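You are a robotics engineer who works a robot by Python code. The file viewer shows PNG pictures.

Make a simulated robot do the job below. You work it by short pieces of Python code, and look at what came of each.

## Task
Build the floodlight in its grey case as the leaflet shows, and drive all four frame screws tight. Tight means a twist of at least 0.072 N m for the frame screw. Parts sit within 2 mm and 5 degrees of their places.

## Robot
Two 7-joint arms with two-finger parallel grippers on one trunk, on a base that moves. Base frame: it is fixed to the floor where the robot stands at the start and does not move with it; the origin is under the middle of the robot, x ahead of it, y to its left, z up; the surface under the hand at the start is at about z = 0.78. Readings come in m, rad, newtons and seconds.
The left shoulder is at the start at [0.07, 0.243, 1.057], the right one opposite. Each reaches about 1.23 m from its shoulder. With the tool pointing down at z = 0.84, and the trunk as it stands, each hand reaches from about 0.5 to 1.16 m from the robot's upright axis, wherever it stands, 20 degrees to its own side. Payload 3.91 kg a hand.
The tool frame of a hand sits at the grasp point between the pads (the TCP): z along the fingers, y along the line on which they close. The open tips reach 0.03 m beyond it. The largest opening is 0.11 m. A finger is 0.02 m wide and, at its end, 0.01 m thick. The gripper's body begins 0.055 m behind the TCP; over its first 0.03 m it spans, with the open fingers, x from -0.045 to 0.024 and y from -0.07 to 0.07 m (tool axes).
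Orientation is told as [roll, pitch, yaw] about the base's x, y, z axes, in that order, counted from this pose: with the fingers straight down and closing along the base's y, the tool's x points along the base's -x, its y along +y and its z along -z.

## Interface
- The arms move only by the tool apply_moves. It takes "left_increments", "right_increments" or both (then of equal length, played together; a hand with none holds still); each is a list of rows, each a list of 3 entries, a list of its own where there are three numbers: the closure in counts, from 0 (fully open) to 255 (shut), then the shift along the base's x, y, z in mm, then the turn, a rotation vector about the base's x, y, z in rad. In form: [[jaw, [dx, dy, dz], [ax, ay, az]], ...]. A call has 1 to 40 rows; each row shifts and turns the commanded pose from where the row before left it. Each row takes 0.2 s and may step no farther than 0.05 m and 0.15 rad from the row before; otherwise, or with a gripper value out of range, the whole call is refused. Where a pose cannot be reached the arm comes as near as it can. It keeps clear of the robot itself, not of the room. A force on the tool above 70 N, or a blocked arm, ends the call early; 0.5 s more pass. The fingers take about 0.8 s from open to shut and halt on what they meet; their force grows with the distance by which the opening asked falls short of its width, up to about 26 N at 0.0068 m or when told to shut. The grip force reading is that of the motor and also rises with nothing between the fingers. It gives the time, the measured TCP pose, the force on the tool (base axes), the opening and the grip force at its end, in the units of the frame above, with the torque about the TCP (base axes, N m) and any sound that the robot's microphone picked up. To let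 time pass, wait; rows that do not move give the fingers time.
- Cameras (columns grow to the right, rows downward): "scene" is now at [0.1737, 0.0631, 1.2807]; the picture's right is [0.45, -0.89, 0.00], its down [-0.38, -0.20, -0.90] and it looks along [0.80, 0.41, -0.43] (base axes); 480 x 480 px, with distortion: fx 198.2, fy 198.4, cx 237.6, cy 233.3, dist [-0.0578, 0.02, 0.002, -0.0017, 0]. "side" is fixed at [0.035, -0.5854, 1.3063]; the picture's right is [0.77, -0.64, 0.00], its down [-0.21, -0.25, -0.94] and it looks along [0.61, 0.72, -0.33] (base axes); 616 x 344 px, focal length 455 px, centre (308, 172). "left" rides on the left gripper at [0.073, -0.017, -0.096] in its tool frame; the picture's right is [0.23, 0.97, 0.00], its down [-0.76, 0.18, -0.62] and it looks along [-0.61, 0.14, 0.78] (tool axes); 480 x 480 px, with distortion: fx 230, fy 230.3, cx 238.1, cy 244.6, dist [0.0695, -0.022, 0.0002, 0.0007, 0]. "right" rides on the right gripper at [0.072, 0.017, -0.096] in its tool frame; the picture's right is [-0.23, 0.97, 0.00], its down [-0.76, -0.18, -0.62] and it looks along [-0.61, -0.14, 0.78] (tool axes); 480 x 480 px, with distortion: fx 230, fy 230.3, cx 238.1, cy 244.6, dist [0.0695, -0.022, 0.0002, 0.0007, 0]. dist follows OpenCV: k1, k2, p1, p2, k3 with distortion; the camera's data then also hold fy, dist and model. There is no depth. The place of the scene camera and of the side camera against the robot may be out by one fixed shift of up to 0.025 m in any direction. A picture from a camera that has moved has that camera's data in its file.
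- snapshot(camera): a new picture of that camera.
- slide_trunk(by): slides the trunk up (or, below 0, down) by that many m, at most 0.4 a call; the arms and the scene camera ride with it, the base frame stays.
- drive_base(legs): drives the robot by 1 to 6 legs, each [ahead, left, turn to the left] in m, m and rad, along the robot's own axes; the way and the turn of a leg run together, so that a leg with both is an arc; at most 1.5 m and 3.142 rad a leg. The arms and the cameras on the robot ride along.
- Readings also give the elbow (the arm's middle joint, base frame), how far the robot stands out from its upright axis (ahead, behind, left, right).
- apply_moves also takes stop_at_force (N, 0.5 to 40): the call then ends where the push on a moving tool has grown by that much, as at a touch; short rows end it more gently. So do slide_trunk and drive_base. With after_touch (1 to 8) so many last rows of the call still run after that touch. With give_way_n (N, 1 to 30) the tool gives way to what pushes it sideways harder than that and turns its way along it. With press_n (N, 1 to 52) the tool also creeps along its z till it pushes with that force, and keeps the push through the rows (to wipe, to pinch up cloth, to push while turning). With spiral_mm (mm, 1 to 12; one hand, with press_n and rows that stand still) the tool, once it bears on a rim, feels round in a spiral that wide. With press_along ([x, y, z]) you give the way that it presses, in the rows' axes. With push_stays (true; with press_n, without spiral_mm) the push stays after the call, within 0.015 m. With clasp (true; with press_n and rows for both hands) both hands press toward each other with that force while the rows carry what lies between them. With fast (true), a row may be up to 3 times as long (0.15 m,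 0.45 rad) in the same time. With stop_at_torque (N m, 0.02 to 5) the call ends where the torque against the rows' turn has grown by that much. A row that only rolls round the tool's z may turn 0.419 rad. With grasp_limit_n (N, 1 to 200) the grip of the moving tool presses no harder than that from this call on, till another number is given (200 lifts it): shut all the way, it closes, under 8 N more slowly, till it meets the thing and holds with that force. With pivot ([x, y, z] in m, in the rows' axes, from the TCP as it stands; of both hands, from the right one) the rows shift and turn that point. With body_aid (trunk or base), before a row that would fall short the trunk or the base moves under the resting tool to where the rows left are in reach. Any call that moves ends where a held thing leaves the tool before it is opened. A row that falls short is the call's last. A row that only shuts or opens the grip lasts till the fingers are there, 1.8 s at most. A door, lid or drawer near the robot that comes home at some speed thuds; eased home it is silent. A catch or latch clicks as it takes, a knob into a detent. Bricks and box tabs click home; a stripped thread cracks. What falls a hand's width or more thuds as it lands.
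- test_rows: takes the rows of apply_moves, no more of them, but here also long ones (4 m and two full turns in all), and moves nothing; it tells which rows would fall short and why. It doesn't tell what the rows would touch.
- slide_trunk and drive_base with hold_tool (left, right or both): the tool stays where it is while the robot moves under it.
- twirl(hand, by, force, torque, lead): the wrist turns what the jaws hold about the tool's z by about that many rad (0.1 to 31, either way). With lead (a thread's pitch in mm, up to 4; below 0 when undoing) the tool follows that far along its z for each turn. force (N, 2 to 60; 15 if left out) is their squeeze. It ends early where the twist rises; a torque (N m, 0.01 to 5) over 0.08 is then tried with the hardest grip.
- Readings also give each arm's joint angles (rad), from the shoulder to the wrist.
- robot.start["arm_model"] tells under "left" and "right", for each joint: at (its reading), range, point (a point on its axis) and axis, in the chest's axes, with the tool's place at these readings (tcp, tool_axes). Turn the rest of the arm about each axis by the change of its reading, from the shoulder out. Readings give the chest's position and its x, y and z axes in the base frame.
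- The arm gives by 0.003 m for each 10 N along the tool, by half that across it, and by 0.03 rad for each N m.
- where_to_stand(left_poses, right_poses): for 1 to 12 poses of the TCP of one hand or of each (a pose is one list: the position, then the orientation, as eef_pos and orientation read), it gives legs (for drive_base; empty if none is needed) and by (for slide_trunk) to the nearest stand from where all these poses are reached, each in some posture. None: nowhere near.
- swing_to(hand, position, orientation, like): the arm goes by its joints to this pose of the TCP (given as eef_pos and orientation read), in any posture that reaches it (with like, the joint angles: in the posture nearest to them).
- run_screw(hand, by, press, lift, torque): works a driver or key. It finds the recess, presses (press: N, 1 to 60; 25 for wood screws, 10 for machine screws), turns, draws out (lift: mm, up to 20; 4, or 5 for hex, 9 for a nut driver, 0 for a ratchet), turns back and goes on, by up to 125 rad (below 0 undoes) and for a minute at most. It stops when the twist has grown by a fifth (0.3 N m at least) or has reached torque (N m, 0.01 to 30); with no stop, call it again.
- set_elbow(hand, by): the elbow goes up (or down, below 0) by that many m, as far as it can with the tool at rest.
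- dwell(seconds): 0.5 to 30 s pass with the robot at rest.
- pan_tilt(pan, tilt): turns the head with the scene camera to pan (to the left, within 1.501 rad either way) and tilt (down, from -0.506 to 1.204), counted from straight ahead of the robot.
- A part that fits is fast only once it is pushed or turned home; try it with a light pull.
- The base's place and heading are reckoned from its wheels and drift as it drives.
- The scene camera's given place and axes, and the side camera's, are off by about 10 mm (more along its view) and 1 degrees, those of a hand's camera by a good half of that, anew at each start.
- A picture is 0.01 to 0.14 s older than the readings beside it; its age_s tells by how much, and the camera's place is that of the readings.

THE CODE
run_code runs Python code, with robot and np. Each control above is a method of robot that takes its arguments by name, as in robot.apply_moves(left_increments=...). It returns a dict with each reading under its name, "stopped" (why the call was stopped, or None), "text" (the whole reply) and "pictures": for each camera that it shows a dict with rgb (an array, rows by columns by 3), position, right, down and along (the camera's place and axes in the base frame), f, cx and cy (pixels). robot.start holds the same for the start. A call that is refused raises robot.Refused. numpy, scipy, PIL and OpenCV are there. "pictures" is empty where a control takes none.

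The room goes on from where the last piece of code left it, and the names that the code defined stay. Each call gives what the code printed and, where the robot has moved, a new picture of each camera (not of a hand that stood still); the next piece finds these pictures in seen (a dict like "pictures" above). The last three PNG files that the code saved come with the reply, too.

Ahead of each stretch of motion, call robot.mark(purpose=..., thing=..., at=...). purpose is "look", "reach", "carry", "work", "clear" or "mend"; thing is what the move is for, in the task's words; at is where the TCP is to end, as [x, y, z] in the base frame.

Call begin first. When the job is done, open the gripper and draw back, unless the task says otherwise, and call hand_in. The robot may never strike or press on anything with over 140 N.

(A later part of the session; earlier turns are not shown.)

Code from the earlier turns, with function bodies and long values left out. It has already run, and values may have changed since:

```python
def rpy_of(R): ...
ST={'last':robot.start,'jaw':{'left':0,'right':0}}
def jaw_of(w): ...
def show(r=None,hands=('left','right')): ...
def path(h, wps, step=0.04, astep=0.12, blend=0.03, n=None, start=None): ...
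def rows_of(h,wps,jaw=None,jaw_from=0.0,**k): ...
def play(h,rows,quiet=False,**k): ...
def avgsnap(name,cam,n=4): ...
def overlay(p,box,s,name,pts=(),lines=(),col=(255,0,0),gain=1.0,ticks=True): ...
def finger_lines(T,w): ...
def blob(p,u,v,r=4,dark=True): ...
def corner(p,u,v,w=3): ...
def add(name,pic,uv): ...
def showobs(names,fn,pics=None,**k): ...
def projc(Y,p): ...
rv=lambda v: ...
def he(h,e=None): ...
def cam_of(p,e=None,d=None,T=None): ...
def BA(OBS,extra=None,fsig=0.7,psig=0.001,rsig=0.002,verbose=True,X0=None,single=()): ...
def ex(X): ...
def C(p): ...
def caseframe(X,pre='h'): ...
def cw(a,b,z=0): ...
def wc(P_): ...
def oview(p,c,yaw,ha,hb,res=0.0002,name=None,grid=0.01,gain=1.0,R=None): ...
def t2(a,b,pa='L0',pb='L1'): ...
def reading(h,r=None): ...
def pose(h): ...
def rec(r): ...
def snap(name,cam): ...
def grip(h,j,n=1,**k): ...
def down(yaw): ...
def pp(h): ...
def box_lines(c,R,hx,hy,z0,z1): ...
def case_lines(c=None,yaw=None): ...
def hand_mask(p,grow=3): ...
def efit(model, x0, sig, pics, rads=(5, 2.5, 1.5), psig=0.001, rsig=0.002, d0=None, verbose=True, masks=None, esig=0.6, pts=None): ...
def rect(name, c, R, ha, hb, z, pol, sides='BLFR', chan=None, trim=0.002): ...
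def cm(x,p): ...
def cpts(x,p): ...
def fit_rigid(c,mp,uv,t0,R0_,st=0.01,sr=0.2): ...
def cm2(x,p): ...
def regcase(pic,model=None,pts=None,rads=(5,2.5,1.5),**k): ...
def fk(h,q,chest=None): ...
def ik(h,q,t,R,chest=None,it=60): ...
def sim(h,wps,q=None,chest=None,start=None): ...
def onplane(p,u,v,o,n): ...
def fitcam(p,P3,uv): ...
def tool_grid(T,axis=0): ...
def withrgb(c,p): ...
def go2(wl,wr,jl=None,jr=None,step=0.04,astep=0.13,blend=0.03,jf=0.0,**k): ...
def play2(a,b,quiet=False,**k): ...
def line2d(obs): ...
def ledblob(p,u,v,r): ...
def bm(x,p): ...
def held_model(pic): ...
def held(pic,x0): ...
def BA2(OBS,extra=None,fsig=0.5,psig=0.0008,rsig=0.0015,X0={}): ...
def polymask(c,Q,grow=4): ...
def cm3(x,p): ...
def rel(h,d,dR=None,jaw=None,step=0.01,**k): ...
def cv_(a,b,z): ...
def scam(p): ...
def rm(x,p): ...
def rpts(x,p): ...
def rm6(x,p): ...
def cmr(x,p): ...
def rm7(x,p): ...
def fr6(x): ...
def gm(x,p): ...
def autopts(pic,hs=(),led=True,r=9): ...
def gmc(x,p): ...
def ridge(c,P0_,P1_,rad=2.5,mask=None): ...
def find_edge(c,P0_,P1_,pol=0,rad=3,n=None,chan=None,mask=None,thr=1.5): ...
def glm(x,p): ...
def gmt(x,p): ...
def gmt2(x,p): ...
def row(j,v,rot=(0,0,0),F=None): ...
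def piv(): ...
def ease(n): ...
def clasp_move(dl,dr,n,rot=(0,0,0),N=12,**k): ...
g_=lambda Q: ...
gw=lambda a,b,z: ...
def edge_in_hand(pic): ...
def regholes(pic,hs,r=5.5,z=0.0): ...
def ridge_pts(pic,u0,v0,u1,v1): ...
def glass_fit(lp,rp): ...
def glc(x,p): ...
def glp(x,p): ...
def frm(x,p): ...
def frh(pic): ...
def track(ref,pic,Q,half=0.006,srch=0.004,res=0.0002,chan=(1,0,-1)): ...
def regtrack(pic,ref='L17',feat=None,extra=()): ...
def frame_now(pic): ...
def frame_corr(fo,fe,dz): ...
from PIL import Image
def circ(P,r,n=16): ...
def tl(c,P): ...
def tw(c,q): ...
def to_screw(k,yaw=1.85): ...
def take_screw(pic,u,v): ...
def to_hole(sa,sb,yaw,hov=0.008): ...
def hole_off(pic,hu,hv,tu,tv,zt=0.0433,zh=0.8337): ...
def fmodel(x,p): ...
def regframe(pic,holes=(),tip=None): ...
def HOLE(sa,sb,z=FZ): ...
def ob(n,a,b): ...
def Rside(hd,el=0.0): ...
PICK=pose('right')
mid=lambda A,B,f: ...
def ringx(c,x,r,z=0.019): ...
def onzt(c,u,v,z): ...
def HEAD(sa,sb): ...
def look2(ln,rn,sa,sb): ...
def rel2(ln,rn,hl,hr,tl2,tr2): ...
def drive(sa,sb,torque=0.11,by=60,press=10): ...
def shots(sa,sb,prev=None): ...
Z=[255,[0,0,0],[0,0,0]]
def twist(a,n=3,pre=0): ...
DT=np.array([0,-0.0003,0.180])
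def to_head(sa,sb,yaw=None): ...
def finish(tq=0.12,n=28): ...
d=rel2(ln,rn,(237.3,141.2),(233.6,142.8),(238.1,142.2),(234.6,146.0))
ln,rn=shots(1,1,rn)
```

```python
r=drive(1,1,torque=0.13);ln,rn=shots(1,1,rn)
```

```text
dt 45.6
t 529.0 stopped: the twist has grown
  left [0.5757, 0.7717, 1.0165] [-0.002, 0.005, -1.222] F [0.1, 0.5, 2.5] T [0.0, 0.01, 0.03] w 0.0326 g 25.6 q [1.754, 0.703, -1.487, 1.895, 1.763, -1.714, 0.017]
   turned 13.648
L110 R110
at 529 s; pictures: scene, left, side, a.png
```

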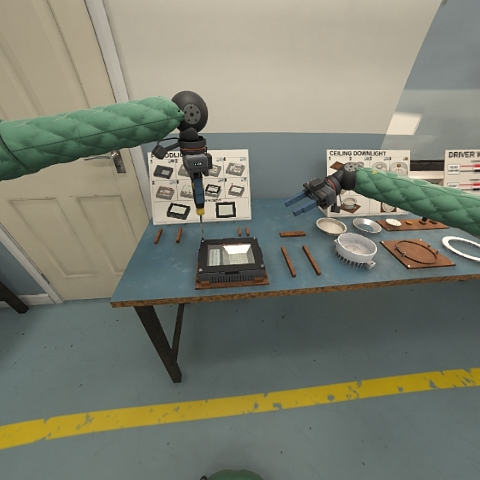

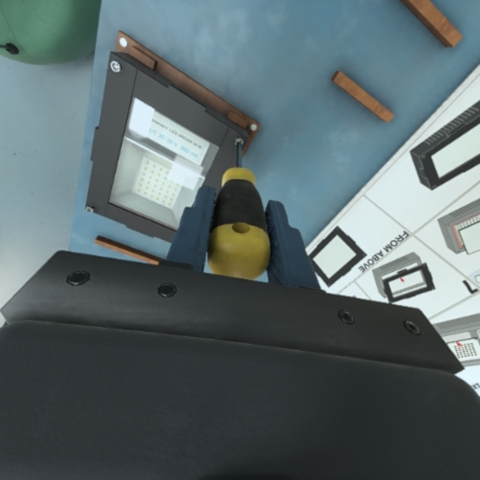

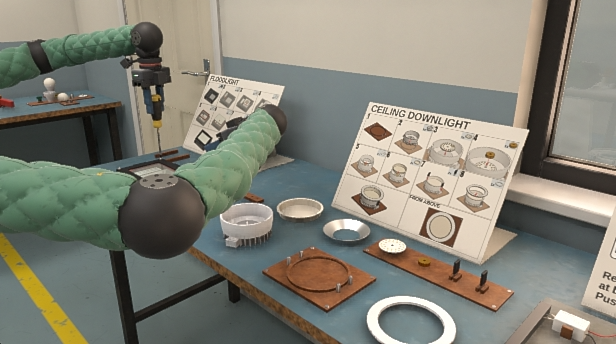

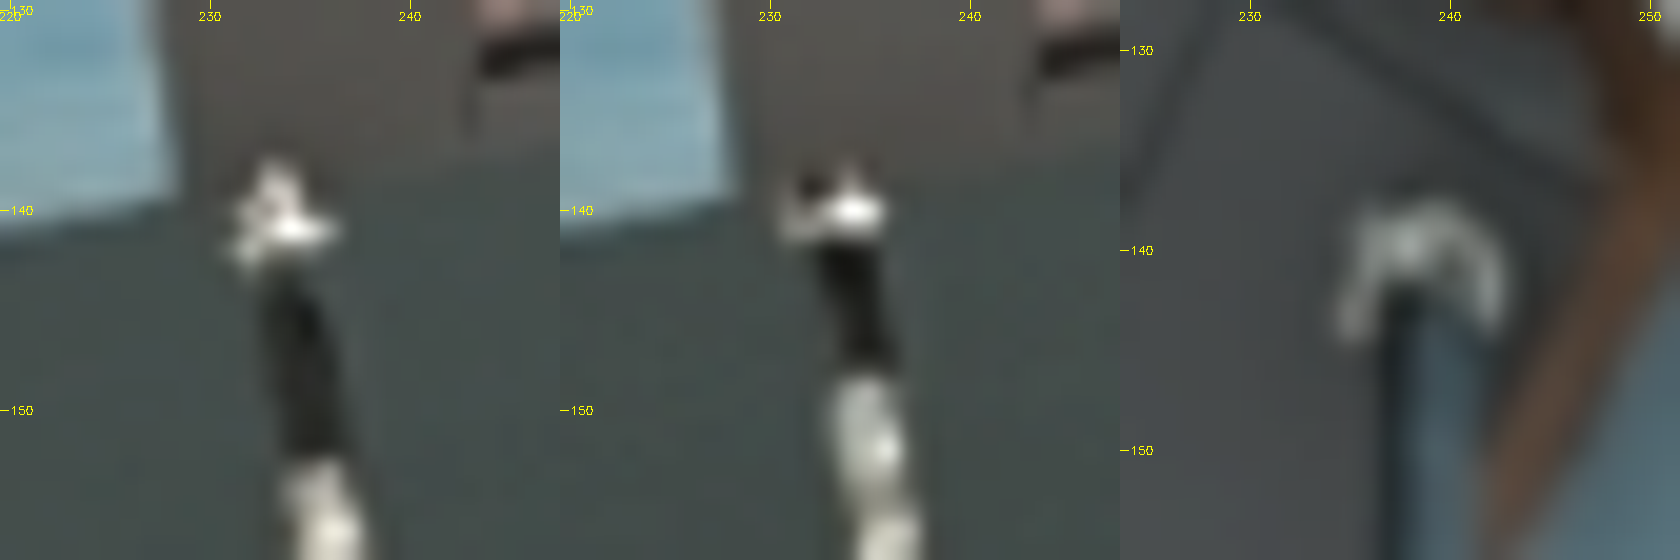

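```python
r=finish()
if r['stopped'] and 'torque grew' in r['stopped']:
    to_head(-1,-1,yaw=-1.0);pp('left');ln,rn=shots(-1,-1)
```

```text
t 530.8 stopped: stopped in row 7 (left hand): the torque grew by the amount asked; the commanded pose is now the measured one
  left [0.5759, 0.7717, 1.0165] [-0.004, 0.004, -1.281] F [-0.7, -0.1, 0.8] T [-0.01, 0.0, 0.03] w 0.0326 g 26.0 q [1.749, 0.703, -1.48, 1.895, 1.761, -1.719, -0.038]
   left joints allow a turn about the tool's z of [2.967, -3.142]
   stopped in row 7 (left hand) the torque grew by the amount asked; the commanded pose is now the measured one
turned 0.05900000000000016
t 533.6 stopped: None
  left [0.4529, 0.5924, 1.0276] [0.003, -0.007, -1.003] F [0.2, 0.5, -0.8] T [-0.03, 0.02, -0.01] w 0.0326 g 25.9 q [1.808, 0.428, -1.48, 2.004, 1.831, -1.644, 0.623]
   left joints allow a turn about the tool's z of [3.665, -3.142]
  cam-TCP left [0.4526 0.592  1.0269] [ 0.0027 -0.0065 -1.0012]
L111 R111
at 534 s; pictures: scene, left, side, a.png
```

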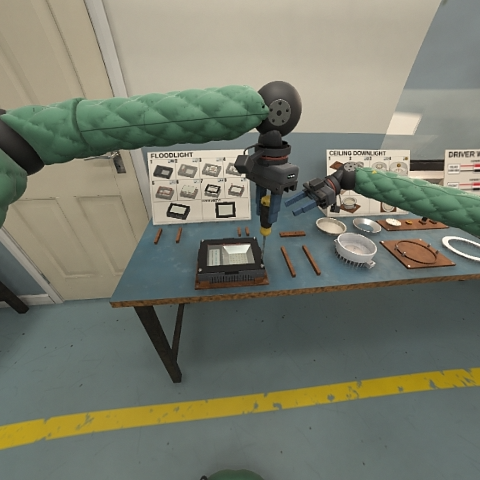

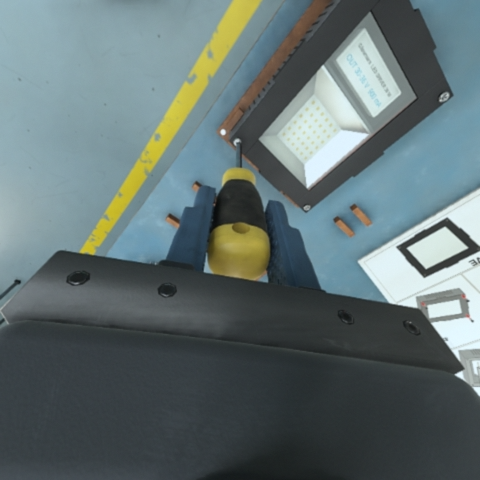

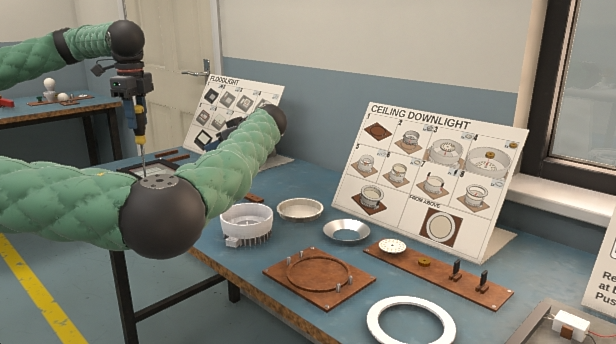

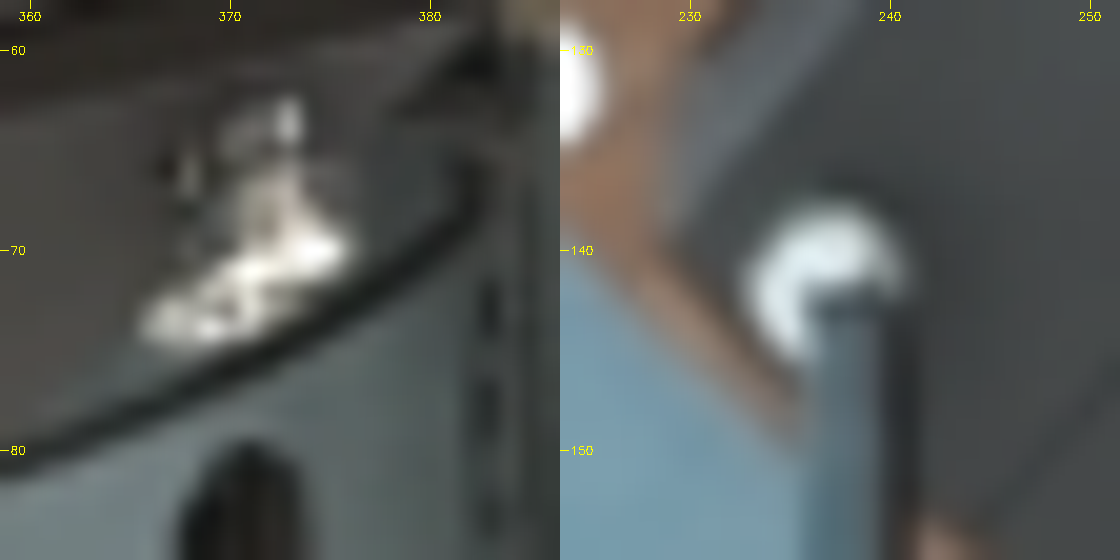

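```python
d=rel2(ln,rn,(236.9,141.8),(370.8,72.4),(238.2,142.2),(370.9,79.6))
if np.hypot(*d[:2])>1.3:
    play('left',[[255,[float(d[0])*0.85,float(d[1])*0.85,-0.5],[0,0,0]]]);ln,rn=shots(-1,-1);Image.open('/tmp/a.png').save('/tmp/pre.png')
r=drive(-1,-1,torque=0.13);ln,rn=shots(-1,-1,rn)
```

```text
head [-66.7 -86.8  11.6] [array([1.4, 0.3]), array([ 2. , -0.9])] tip in tool [  0.   1. 180.] [array([1. , 0.2]), array([ 1.4, -0.6])] head-tip [ 0.19 -1.55 -5.76]
t 534.1 stopped: None
  left [0.4521, 0.592, 1.0259] [0.003, -0.007, -1.003] F [-0.2, -0.4, -0.8] T [-0.01, 0.03, -0.02] w 0.0326 g 26.4 q [1.808, 0.424, -1.48, 2.002, 1.829, -1.642, 0.623]
   left joints allow a turn about the tool's z of [3.665, -3.142]
L112 R112
dt 54.8
t 588.9 stopped: None
  left [0.4542, 0.5906, 1.0246] [-0.002, 0.0, 2.532] F [-0.1, 0.7, -0.6] T [-0.03, 0.01, 0.01] w 0.0326 g 25.8 q [1.634, 0.391, -1.3, 1.997, 1.74, -1.813, -2.093]
   turned 11.31
L113 R113
at 589 s; pictures: scene, left, side, pre.png, a.png
```

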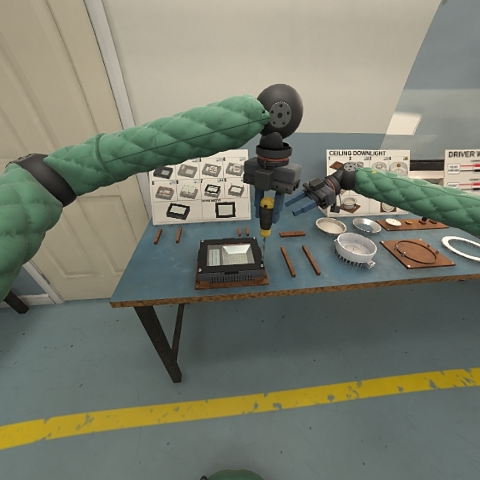

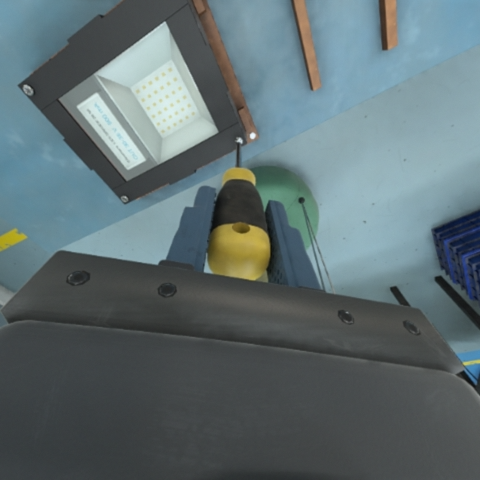

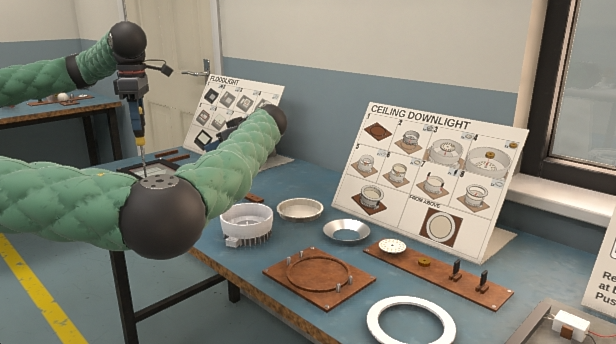

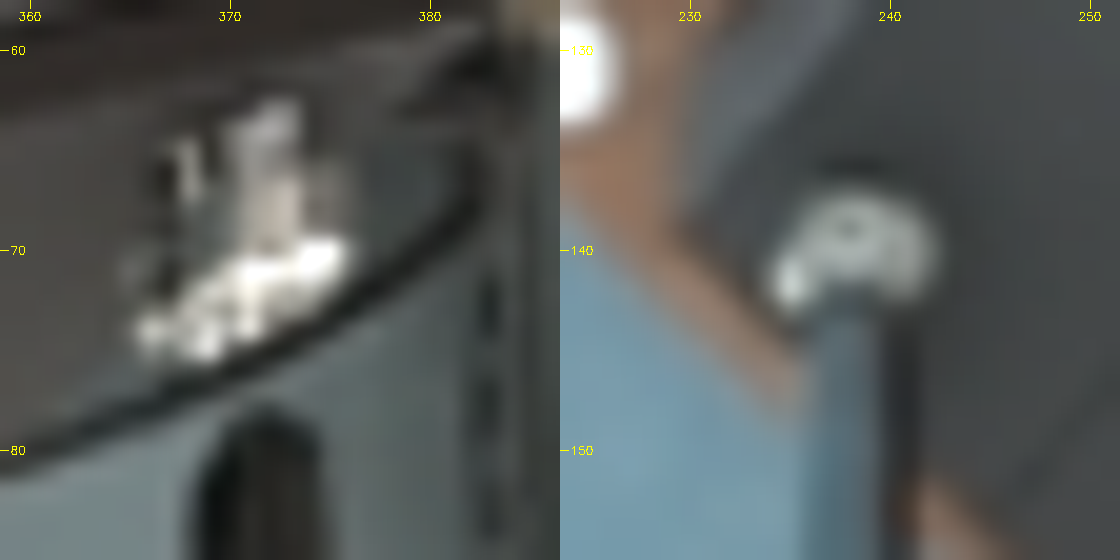

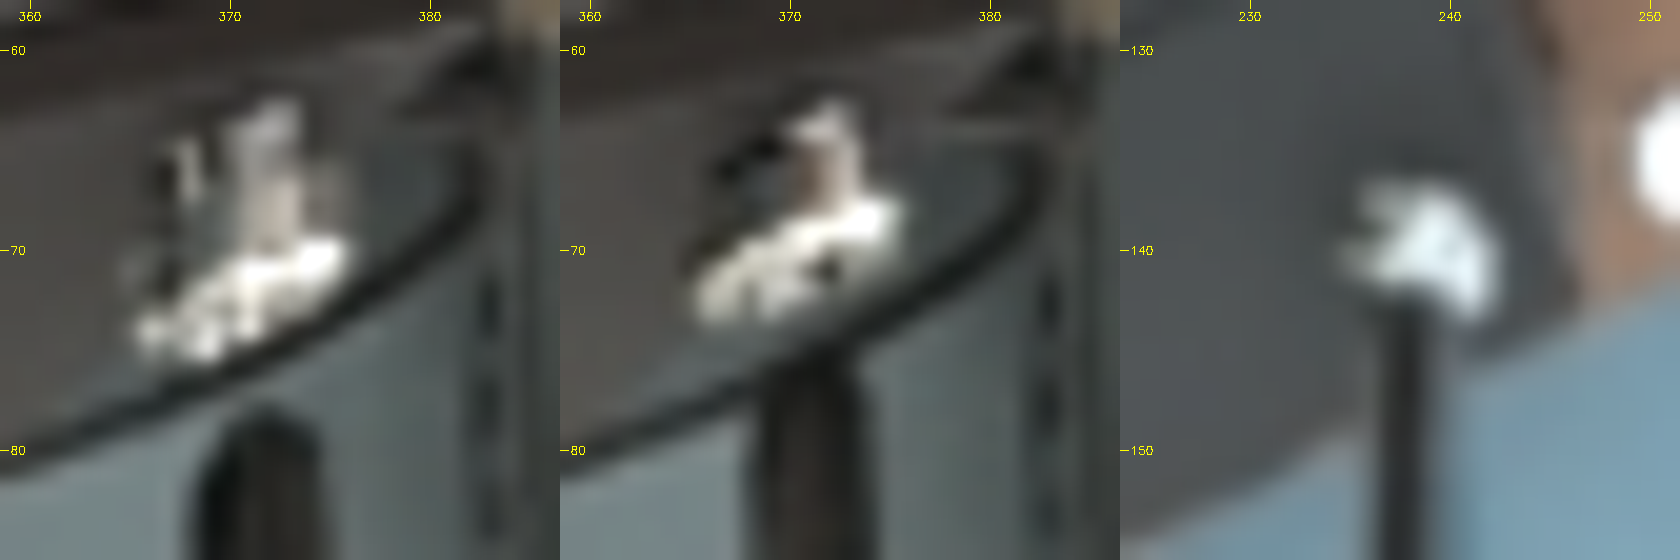

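```python
r=drive(-1,-1,torque=0.13);ln,rn=shots(-1,-1,rn)
```

```text
dt 45.9
t 634.8 stopped: the twist has grown
  left [0.4536, 0.5914, 1.0161] [0.001, -0.005, -2.251] F [-0.2, -0.7, 1.1] T [-0.06, -0.06, -0.01] w 0.0327 g 26.2 q [1.696, 0.412, -1.384, 2.002, 1.77, -1.728, -0.607]
   turned 14.469
L114 R114
at 635 s; pictures: scene, left, side, a.png
```

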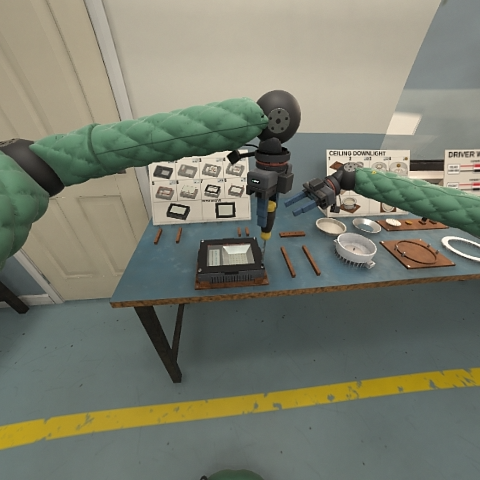

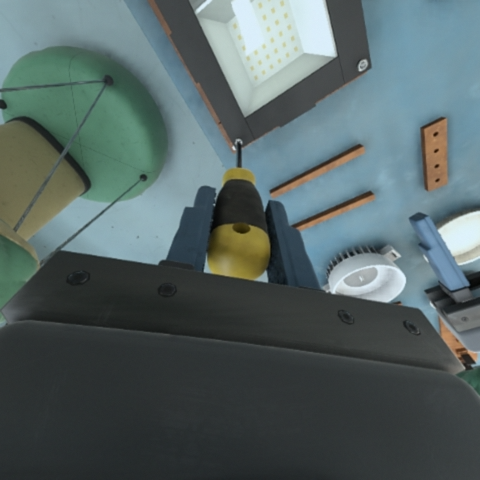

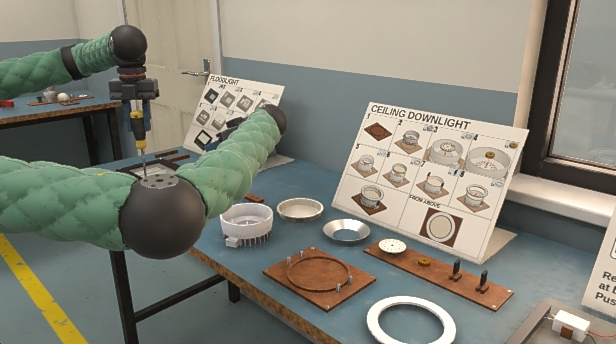

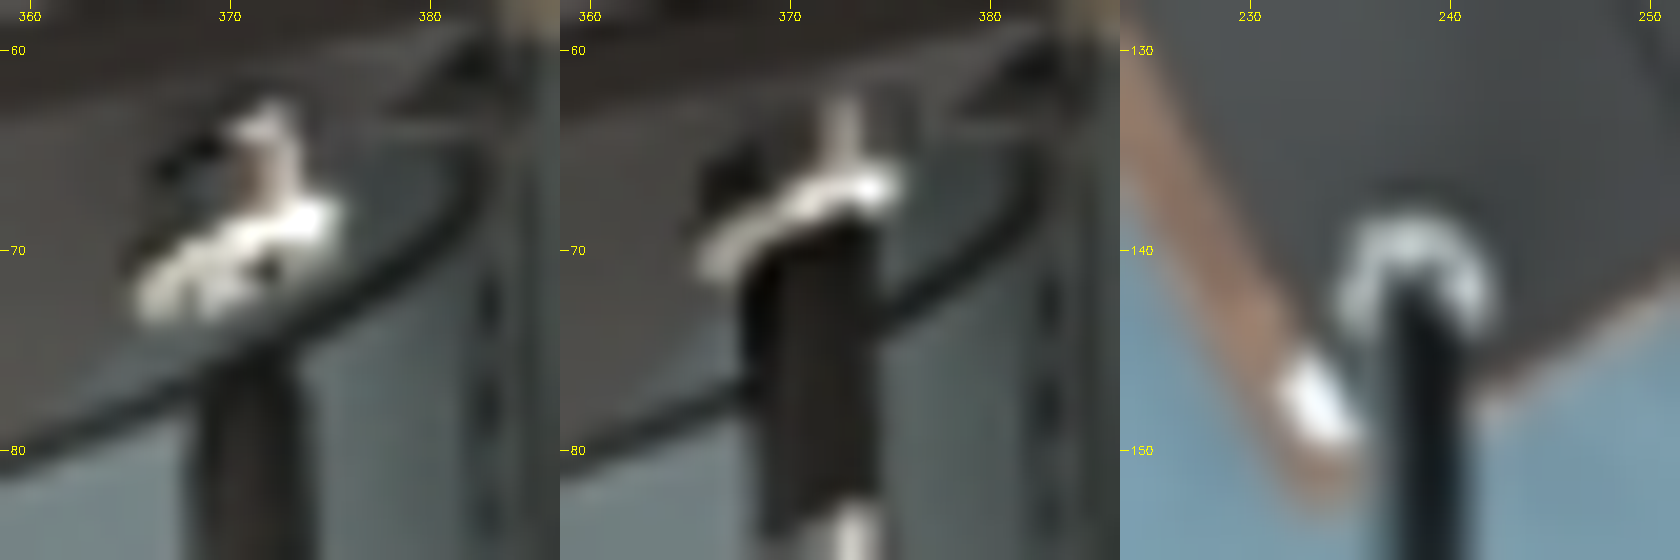

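```python
r=finish()
tr,Rr=pose('right');t,R=pose('left')
HO2=np.array([0.66,0.475,0.985])
RL2=np.c_[Rr[:,2],-Rr[:,1],Rr[:,0]];print(np.linalg.det(RL2),rpy_of(RL2))
LT=HO2+Rr@[-0.047,0,0.0195];LP=LT+Rr[:,2]*0.045
t1=t+[0,0,0.008]
wl=[(np.r_[t[:2],1.045],R),(LP,RL2),(LT,RL2)]
a=[[255,[0,0,3],[0,0,0]],[255,[0,0,5],[0,0,0]]]+rows_of('left',wl,step=0.03,astep=0.12,blend=0.015,start=(t1,R))
jr=ST['jaw']['right'];b=rows_of('right',[(HO2,Rr)],n=7);b=[[jr,[0,0,0],[0,0,0]]]*2+b;b+=[[jr,[0,0,0],[0,0,0]]]*(len(a)-len(b))
Pp,RR=path('left',wl,step=0.03,astep=0.12,blend=0.015,start=(t1,R))
for p,Q in zip(Pp,RR): print((p+Q@DT).round(3),end=' ')
print();sim('left',wl);print(len(a),robot.test_rows(left_increments=a,right_increments=b)['text'])
```

```text
t 636.9 stopped: stopped in row 8 (left hand): the torque grew by the amount asked; the commanded pose is now the measured one
  left [0.4548, 0.5911, 1.0146] [-0.002, -0.008, -2.352] F [-0.2, 0.9, 1.4] T [-0.06, -0.06, 0.03] w 0.0327 g 25.9 q [1.686, 0.41, -1.375, 2.0, 1.768, -1.737, -0.709]
   left joints allow a turn about the tool's z of [2.269, -4.538]
   stopped in row 8 (left hand) the torque grew by the amount asked; the commanded pose is now the measured one
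turned 0.10099999999999998
0.9999999999999997 [ 0.003  -0.4549 -1.3612]
[0.452 0.589 0.844] [0.452 0.589 0.851] [0.456 0.586 0.864] [0.474 0.574 0.859] [0.493 0.561 0.855] [0.513 0.548 0.852] [0.534 0.536 0.849] [0.556 0.523 0.846] [0.578 0.511 0.843] [0.601 0.5   0.841] [0.625 0.489 0.839] [0.65  0.478 0.838] [0.663 0.46  0.845] [0.667 0.441 0.854] [0.669 0.435 0.857] 
left [0.454 0.59  1.045] q [ 1.71  0.41 -1.35  1.97  1.8  -1.76 -0.73] err 0.000/0.000 elbow [0.45 1.08 1.13] wrist [0.46 0.59 1.23]
left [0.644 0.552 0.999] q [ 1.56  0.42 -1.33  1.67  1.62 -1.34 -0.09] err 0.000/0.000 elbow [0.45 1.09 1.06] wrist [0.63 0.63 1.17]
left [0.652 0.512 1.019] q [ 1.58  0.35 -1.33  1.6   1.62 -1.36 -0.08] err 0.000/0.000 elbow [0.46 1.05 1.07] wrist [0.63 0.59 1.19]
16 every row is in reach
at 637 s; pictures: scene, left, side
```

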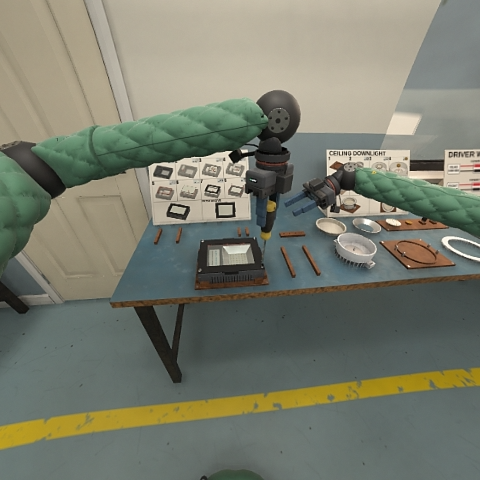

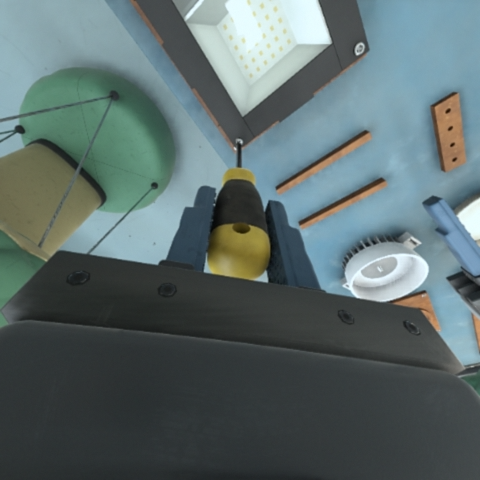

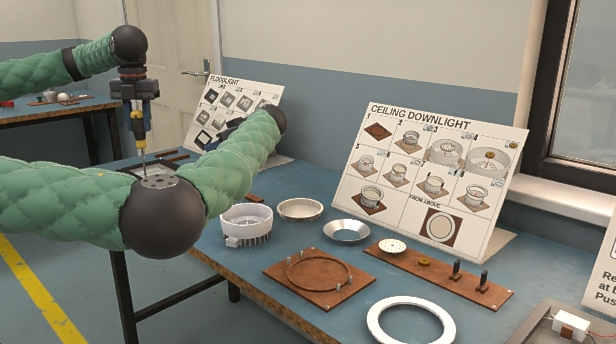

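```python
F=np.array([[x,s*y,z] for x in(-.01,0,.01) for s in(-1,1) for y in(.026,.036) for z in np.linspace(-.03,.03,7)])@Rr.T+HO2
md=[]
for i in range(len(Pp)-1):
    for f in np.linspace(0,1,5):
        p=Pp[i]*(1-f)+Pp[i+1]*f;zz=RR[i][:,2]*(1-f)+RR[i+1][:,2]*f
        md.append(min(np.linalg.norm(F-(p+zz*s),axis=1).min() for s in np.linspace(0,0.18,37))-0.0155)
print('min clearance',min(md))
if min(md)>0.006:
    robot.mark(purpose='carry',thing='screwdriver',at=LT.tolist())
    r=play2(a,b)
    pp('left');pp('right');avgsnap('R120','right',4);avgsnap('L120','left',4)
    cr=C('R120');cl=C('L120');print('left TCP in right tool',tl(cr,cl['T'][0])*1000,cr['T'][1].T@cl['T'][1][:,2])
    L=[[tw(cr,(-0.071,0,0.019)),tw(cr,(0.132,0,0.019))],ringx(cr,0.026,0.0135)]
    overlay(cr,(130,0,330,290),3.4,'/tmp/b.png',lines=L,gain=1.3)
    overlay(cl,(170,120,310,300),5.5,'/tmp/a.png',lines=L[:1],gain=1.2)
```

```text
min clearance 0.010581602711489904
t 640.8 stopped: None
  left [0.6541, 0.5152, 1.0166] [0.005, -0.454, -1.362] F [-0.4, 0.2, -0.9] T [0.02, 0.03, -0.01] w 0.0327 g 25.8 q [1.588, 0.351, -1.328, 1.618, 1.613, -1.36, -0.063]
  right [0.6588, 0.4738, 0.9853] [-0.008, -1.118, 1.79] F [-0.4, -0.9, -0.2] T [0.01, 0.02, -0.01] w 0.0527 g 0.2 q [1.515, 0.897, -1.447, 1.614, -0.569, 1.185, 1.861]
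   left joints allow a turn about the tool's z of [2.793, -2.967]
   right joints allow a turn about the tool's z of [1.745, -5.236]
  cam-TCP left [0.6522 0.5144 1.0159] [ 0.0054 -0.4518 -1.3617]
  cam-TCP right [0.6594 0.4746 0.9853] [-0.0092 -1.1185  1.7887]
left TCP in right tool [-45.1451  -1.354   23.0161] [ 1.     -0.0015  0.0005]
at 641 s; pictures: scene, right, left, side, b.png, a.png
```

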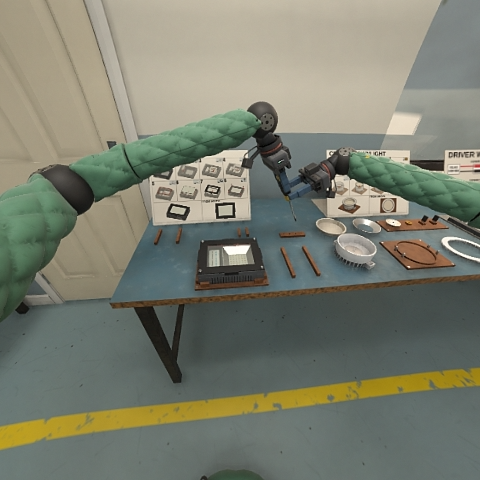

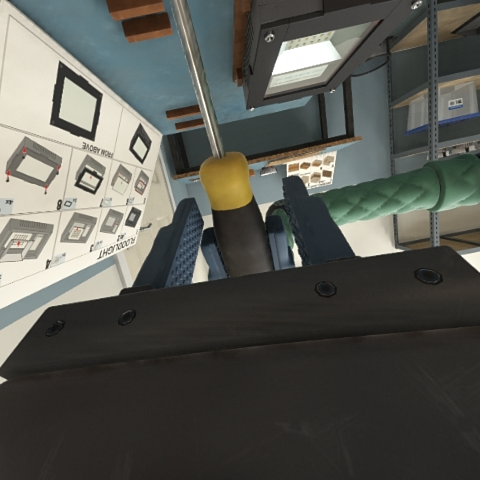

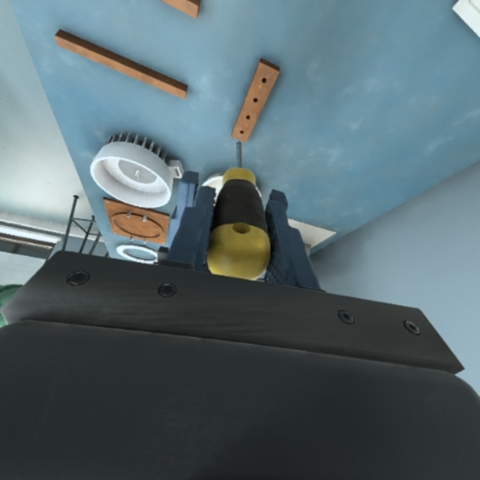

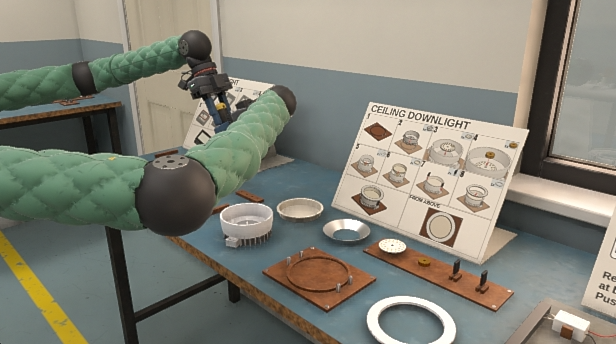

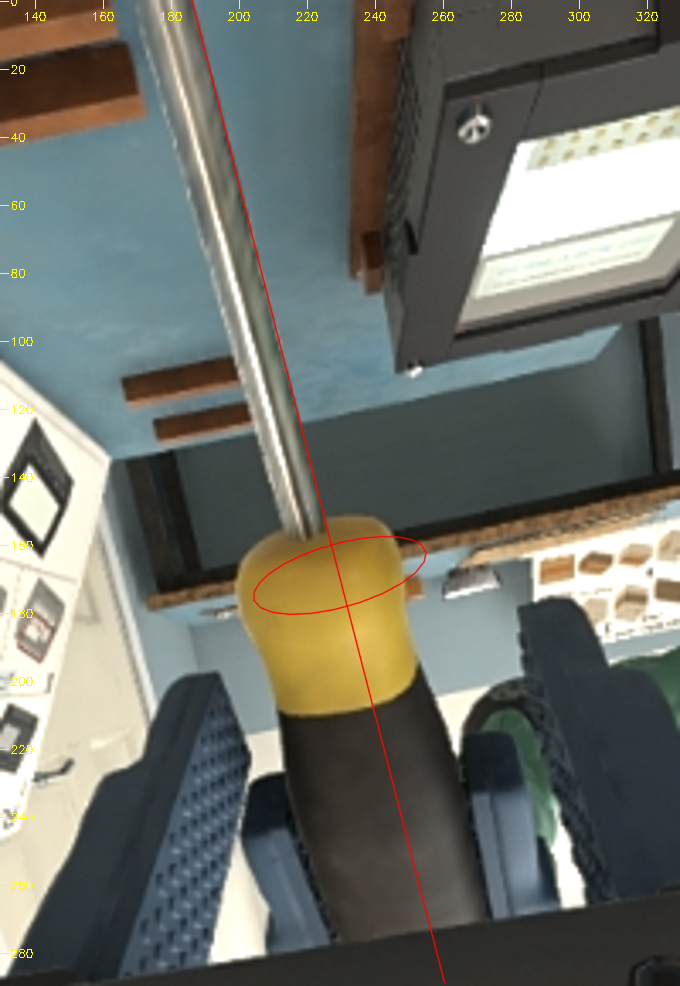

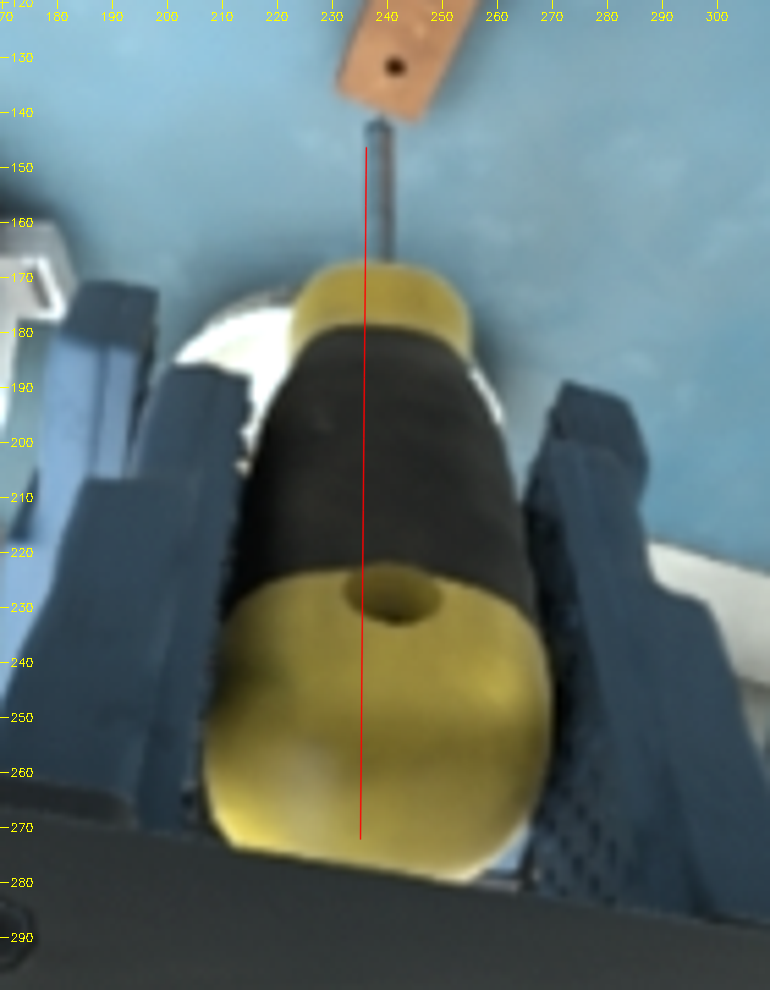

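```python
tr,Rr=pose('right');d=Rr@[0.5,-2.8,3.0]
robot.mark(purpose='reach',thing='screwdriver',at=(tr+d/1e3).tolist())
r=play('right',[[ST['jaw']['right'],[float(x) for x in d],[0,0,0]],[255,[0,0,0],[0,0,0]]]);show(r,('left',))
if 0.028<r['right_width']<0.034 and r['right_grasp_force']>20:
    t,R=pose('left')
    robot.mark(purpose='clear',thing='screwdriver',at=[0.52,0.88,1.06])
    r=grip('left',jaw_of(0.06));show(r,('right',))
avgsnap('R121','right',4);avgsnap('L121','left',4)
cr=C('R121');cl=C('L121')
L=[[tw(cr,(-0.071,0,0.019)),tw(cr,(0.132,0,0.019))],ringx(cr,0.026,0.0135)]
overlay(cr,(130,0,330,290),3.4,'/tmp/b.png',lines=L,gain=1.3)
overlay(cl,(170,120,310,300),5.5,'/tmp/a.png',lines=L[:1],gain=1.2)
```

```text
t 642.1 stopped: None
  right [0.6611, 0.4761, 0.9841] [-0.004, -1.122, 1.784] F [0.3, 0.9, -0.3] T [-0.08, -0.02, 0.02] w 0.03 g 25.3 q [1.513, 0.892, -1.447, 1.607, -0.569, 1.183, 1.859]
   right joints allow a turn about the tool's z of [1.745, -5.236]
t 642.1 stopped: None
  left [0.654, 0.5153, 1.0167] [0.003, -0.454, -1.362] F [-1.0, -0.3, -0.3] T [0.0, 0.07, -0.02] w 0.0327 g 25.6 q [1.588, 0.349, -1.328, 1.616, 1.614, -1.36, -0.063]
   right joints allow a turn about the tool's z of [1.745, -5.236]
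t 642.9 stopped: None
  left [0.6542, 0.5154, 1.0171] [0.003, -0.454, -1.362] F [-0.5, 0.5, -0.6] T [0.0, -0.03, -0.02] w 0.0596 g 0.1 q [1.588, 0.349, -1.326, 1.614, 1.614, -1.361, -0.065]
   left_mean force [-0.8, -0.35, -0.16]
   right_mean force [0.35, 0.21, -0.1]
   left joints allow a turn about the tool's z of [2.793, -2.967]
t 642.9 stopped: None
  right [0.6609, 0.476, 0.9841] [-0.004, -1.122, 1.784] F [-1.1, -0.7, 0.3] T [-0.02, 0.01, 0.0] w 0.03 g 25.6 q [1.513, 0.892, -1.445, 1.607, -0.569, 1.183, 1.859]
   left_mean force [-0.8, -0.35, -0.16]
   right_mean force [0.35, 0.21, -0.1]
   left joints allow a turn about the tool's z of [2.793, -2.967]
at 643 s; pictures: scene, right, left, side, b.png, a.png
```

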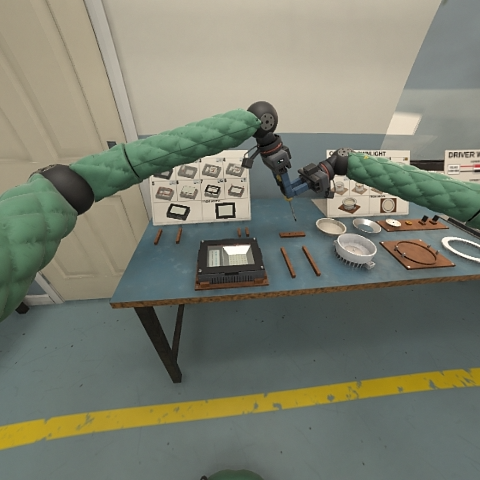

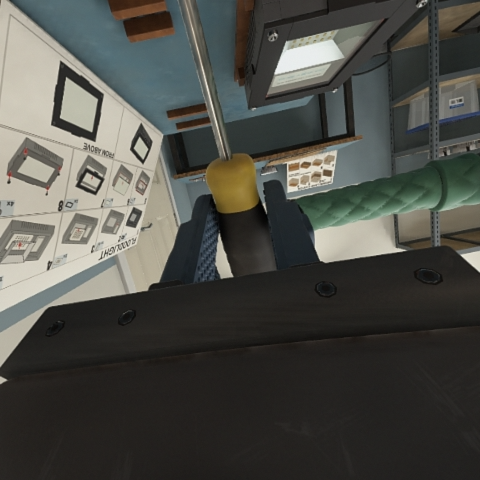

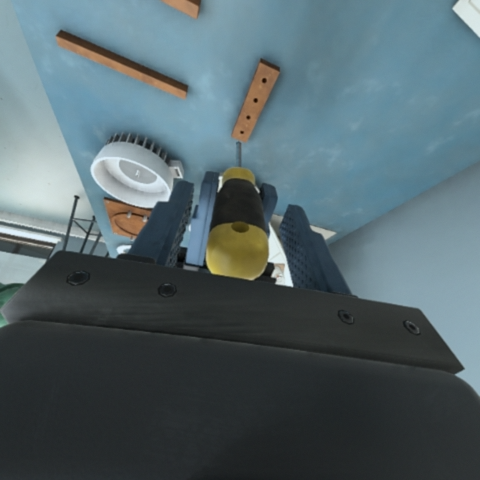

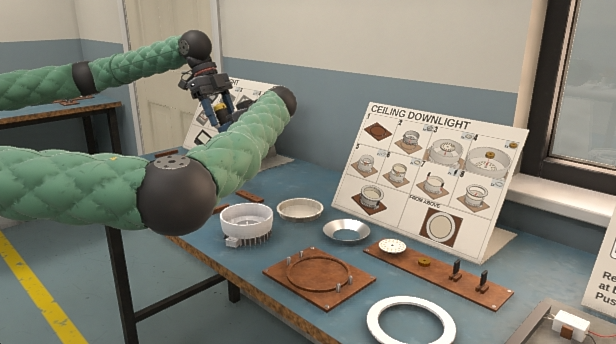

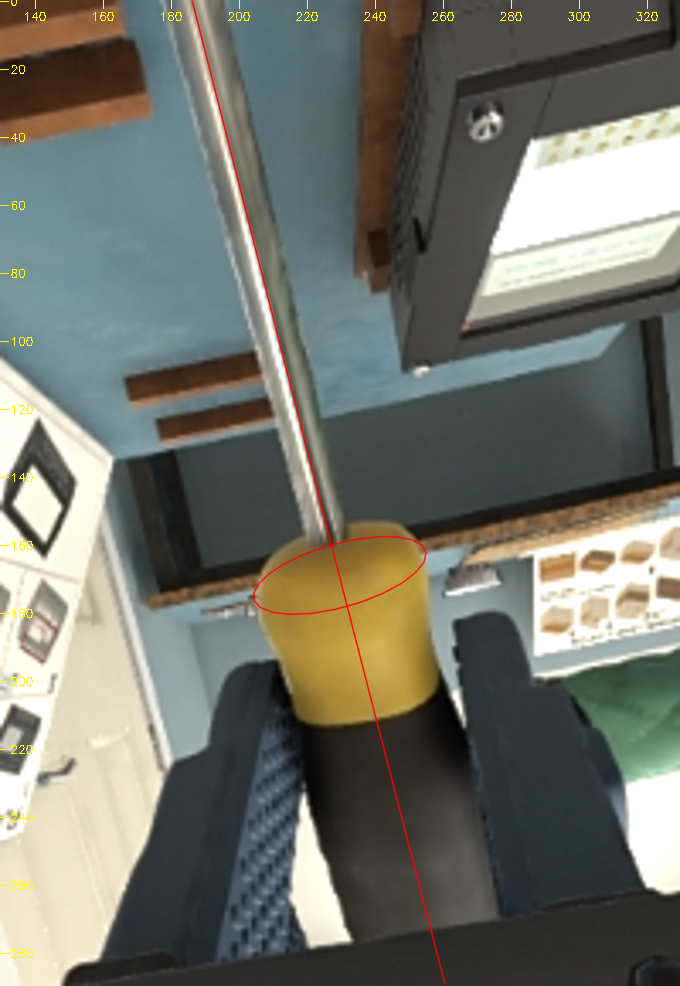

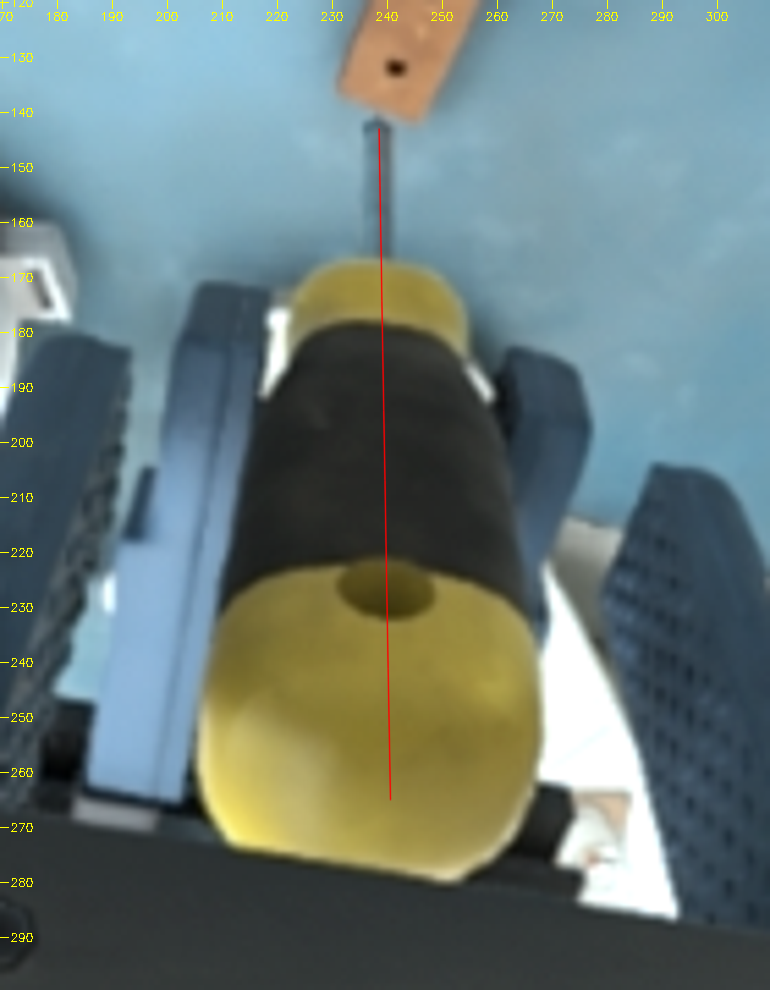

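```python
t,R=pose('left');tr,Rr=pose('right')
PK=PICK[0]+[0.0005,0,0.0005];RP=PICK[1]
wl=[(t+R@[0.05,0,-0.02],R),(np.array([0.50,0.88,1.02]),R)]
wr=[(PK+[-0.05,0.01,0.11],mid(Rr,RP,0.7)),(PK+[0,0,0.035],RP),(PK+[0,0,0.007],RP)]
a=rows_of('left',wl,0,0.25,step=0.035,astep=0.13,blend=0.02)
b=[Z]*3+rows_of('right',wr,None,0,step=0.035,astep=0.13,blend=0.02)
n=max(len(a),len(b));a+=[[0,[0,0,0],[0,0,0]]]*(n-len(a));b+=[Z]*(n-len(b))
Pp,RR=path('right',wr,step=0.035,astep=0.13,blend=0.02)
tz=[(p+Q@[0.133,0,0.019]).round(3) for p,Q in zip(Pp,RR)];print(tz)
tx=robot.test_rows(left_increments=a,right_increments=b)['text'];print(n,tx)
if 'every row' in tx and min(q[2] for q in tz[:-3])>0.812:
    robot.mark(purpose='carry',thing='screwdriver',at=PK.tolist())
    r=play2(a,b)
    if not r['stopped']:
        r=play('right',[[255,[0,0,-1.5],[0,0,0]]]*8,stop_at_force=2.5)
    pp('right');avgsnap('R122','right',4);avgsnap('L122','left',6)
    overlay(C('L122'),(140,110,340,260),5,'/tmp/a.png',gain=1.2)
```

```text
[array([0.671, 0.437, 0.855]), array([0.677, 0.435, 0.855]), array([0.696, 0.429, 0.852]), array([0.721, 0.423, 0.85 ]), array([0.746, 0.418, 0.849]), array([0.771, 0.415, 0.849]), array([0.796, 0.412, 0.849]), array([0.82 , 0.412, 0.85 ]), array([0.843, 0.412, 0.852]), array([0.866, 0.414, 0.854]), array([0.887, 0.417, 0.857]), array([0.907, 0.421, 0.857]), array([0.925, 0.427, 0.85 ]), array([0.941, 0.434, 0.841]), array([0.956, 0.441, 0.832]), array([0.969, 0.449, 0.822]), array([0.972, 0.45 , 0.801]), array([0.972, 0.45 , 0.793])]
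20 every row is in reach
t 647.9 stopped: None
  left [0.499, 0.881, 1.0216] [0.007, -0.458, -1.361] F [-0.1, 0.0, -0.5] T [-0.01, 0.01, 0.02] w 0.1099 g 0.1 q [1.496, 1.089, -1.171, 2.164, 1.82, -1.412, -0.234]
  right [0.8394, 0.4397, 0.8189] [0.003, -0.052, -3.068] F [0.0, -0.1, 1.1] T [0.03, 0.0, -0.03] w 0.03 g 26.5 q [1.592, 0.499, -1.686, 1.121, -1.489, 1.52, 0.515]
   left joints allow a turn about the tool's z of [2.793, -3.316]
   right joints allow a turn about the tool's z of [2.443, -3.491]
t 649.9 stopped: stopped in row 7 (right hand): the force on the tool changed by as much as was asked; the commanded pose now lies on the row's line, as far along as the tool got
  right [0.8398, 0.441, 0.8124] [0.003, -0.052, -3.068] F [0.4, -0.7, 0.1] T [0.02, 0.05, 0.0] w 0.03 g 25.7 q [1.585, 0.499, -1.688, 1.122, -1.494, 1.515, 0.517]
   right joints allow a turn about the tool's z of [2.443, -3.491]
   stopped in row 7 (right hand) the force on the tool changed by as much as was asked; the commanded pose now lies on the row's line, as far along as the tool got
  cam-TCP right [0.84   0.4411 0.8114] [ 0.002  -0.0523 -3.0673]
at 650 s; pictures: scene, right, left, side, a.png
```

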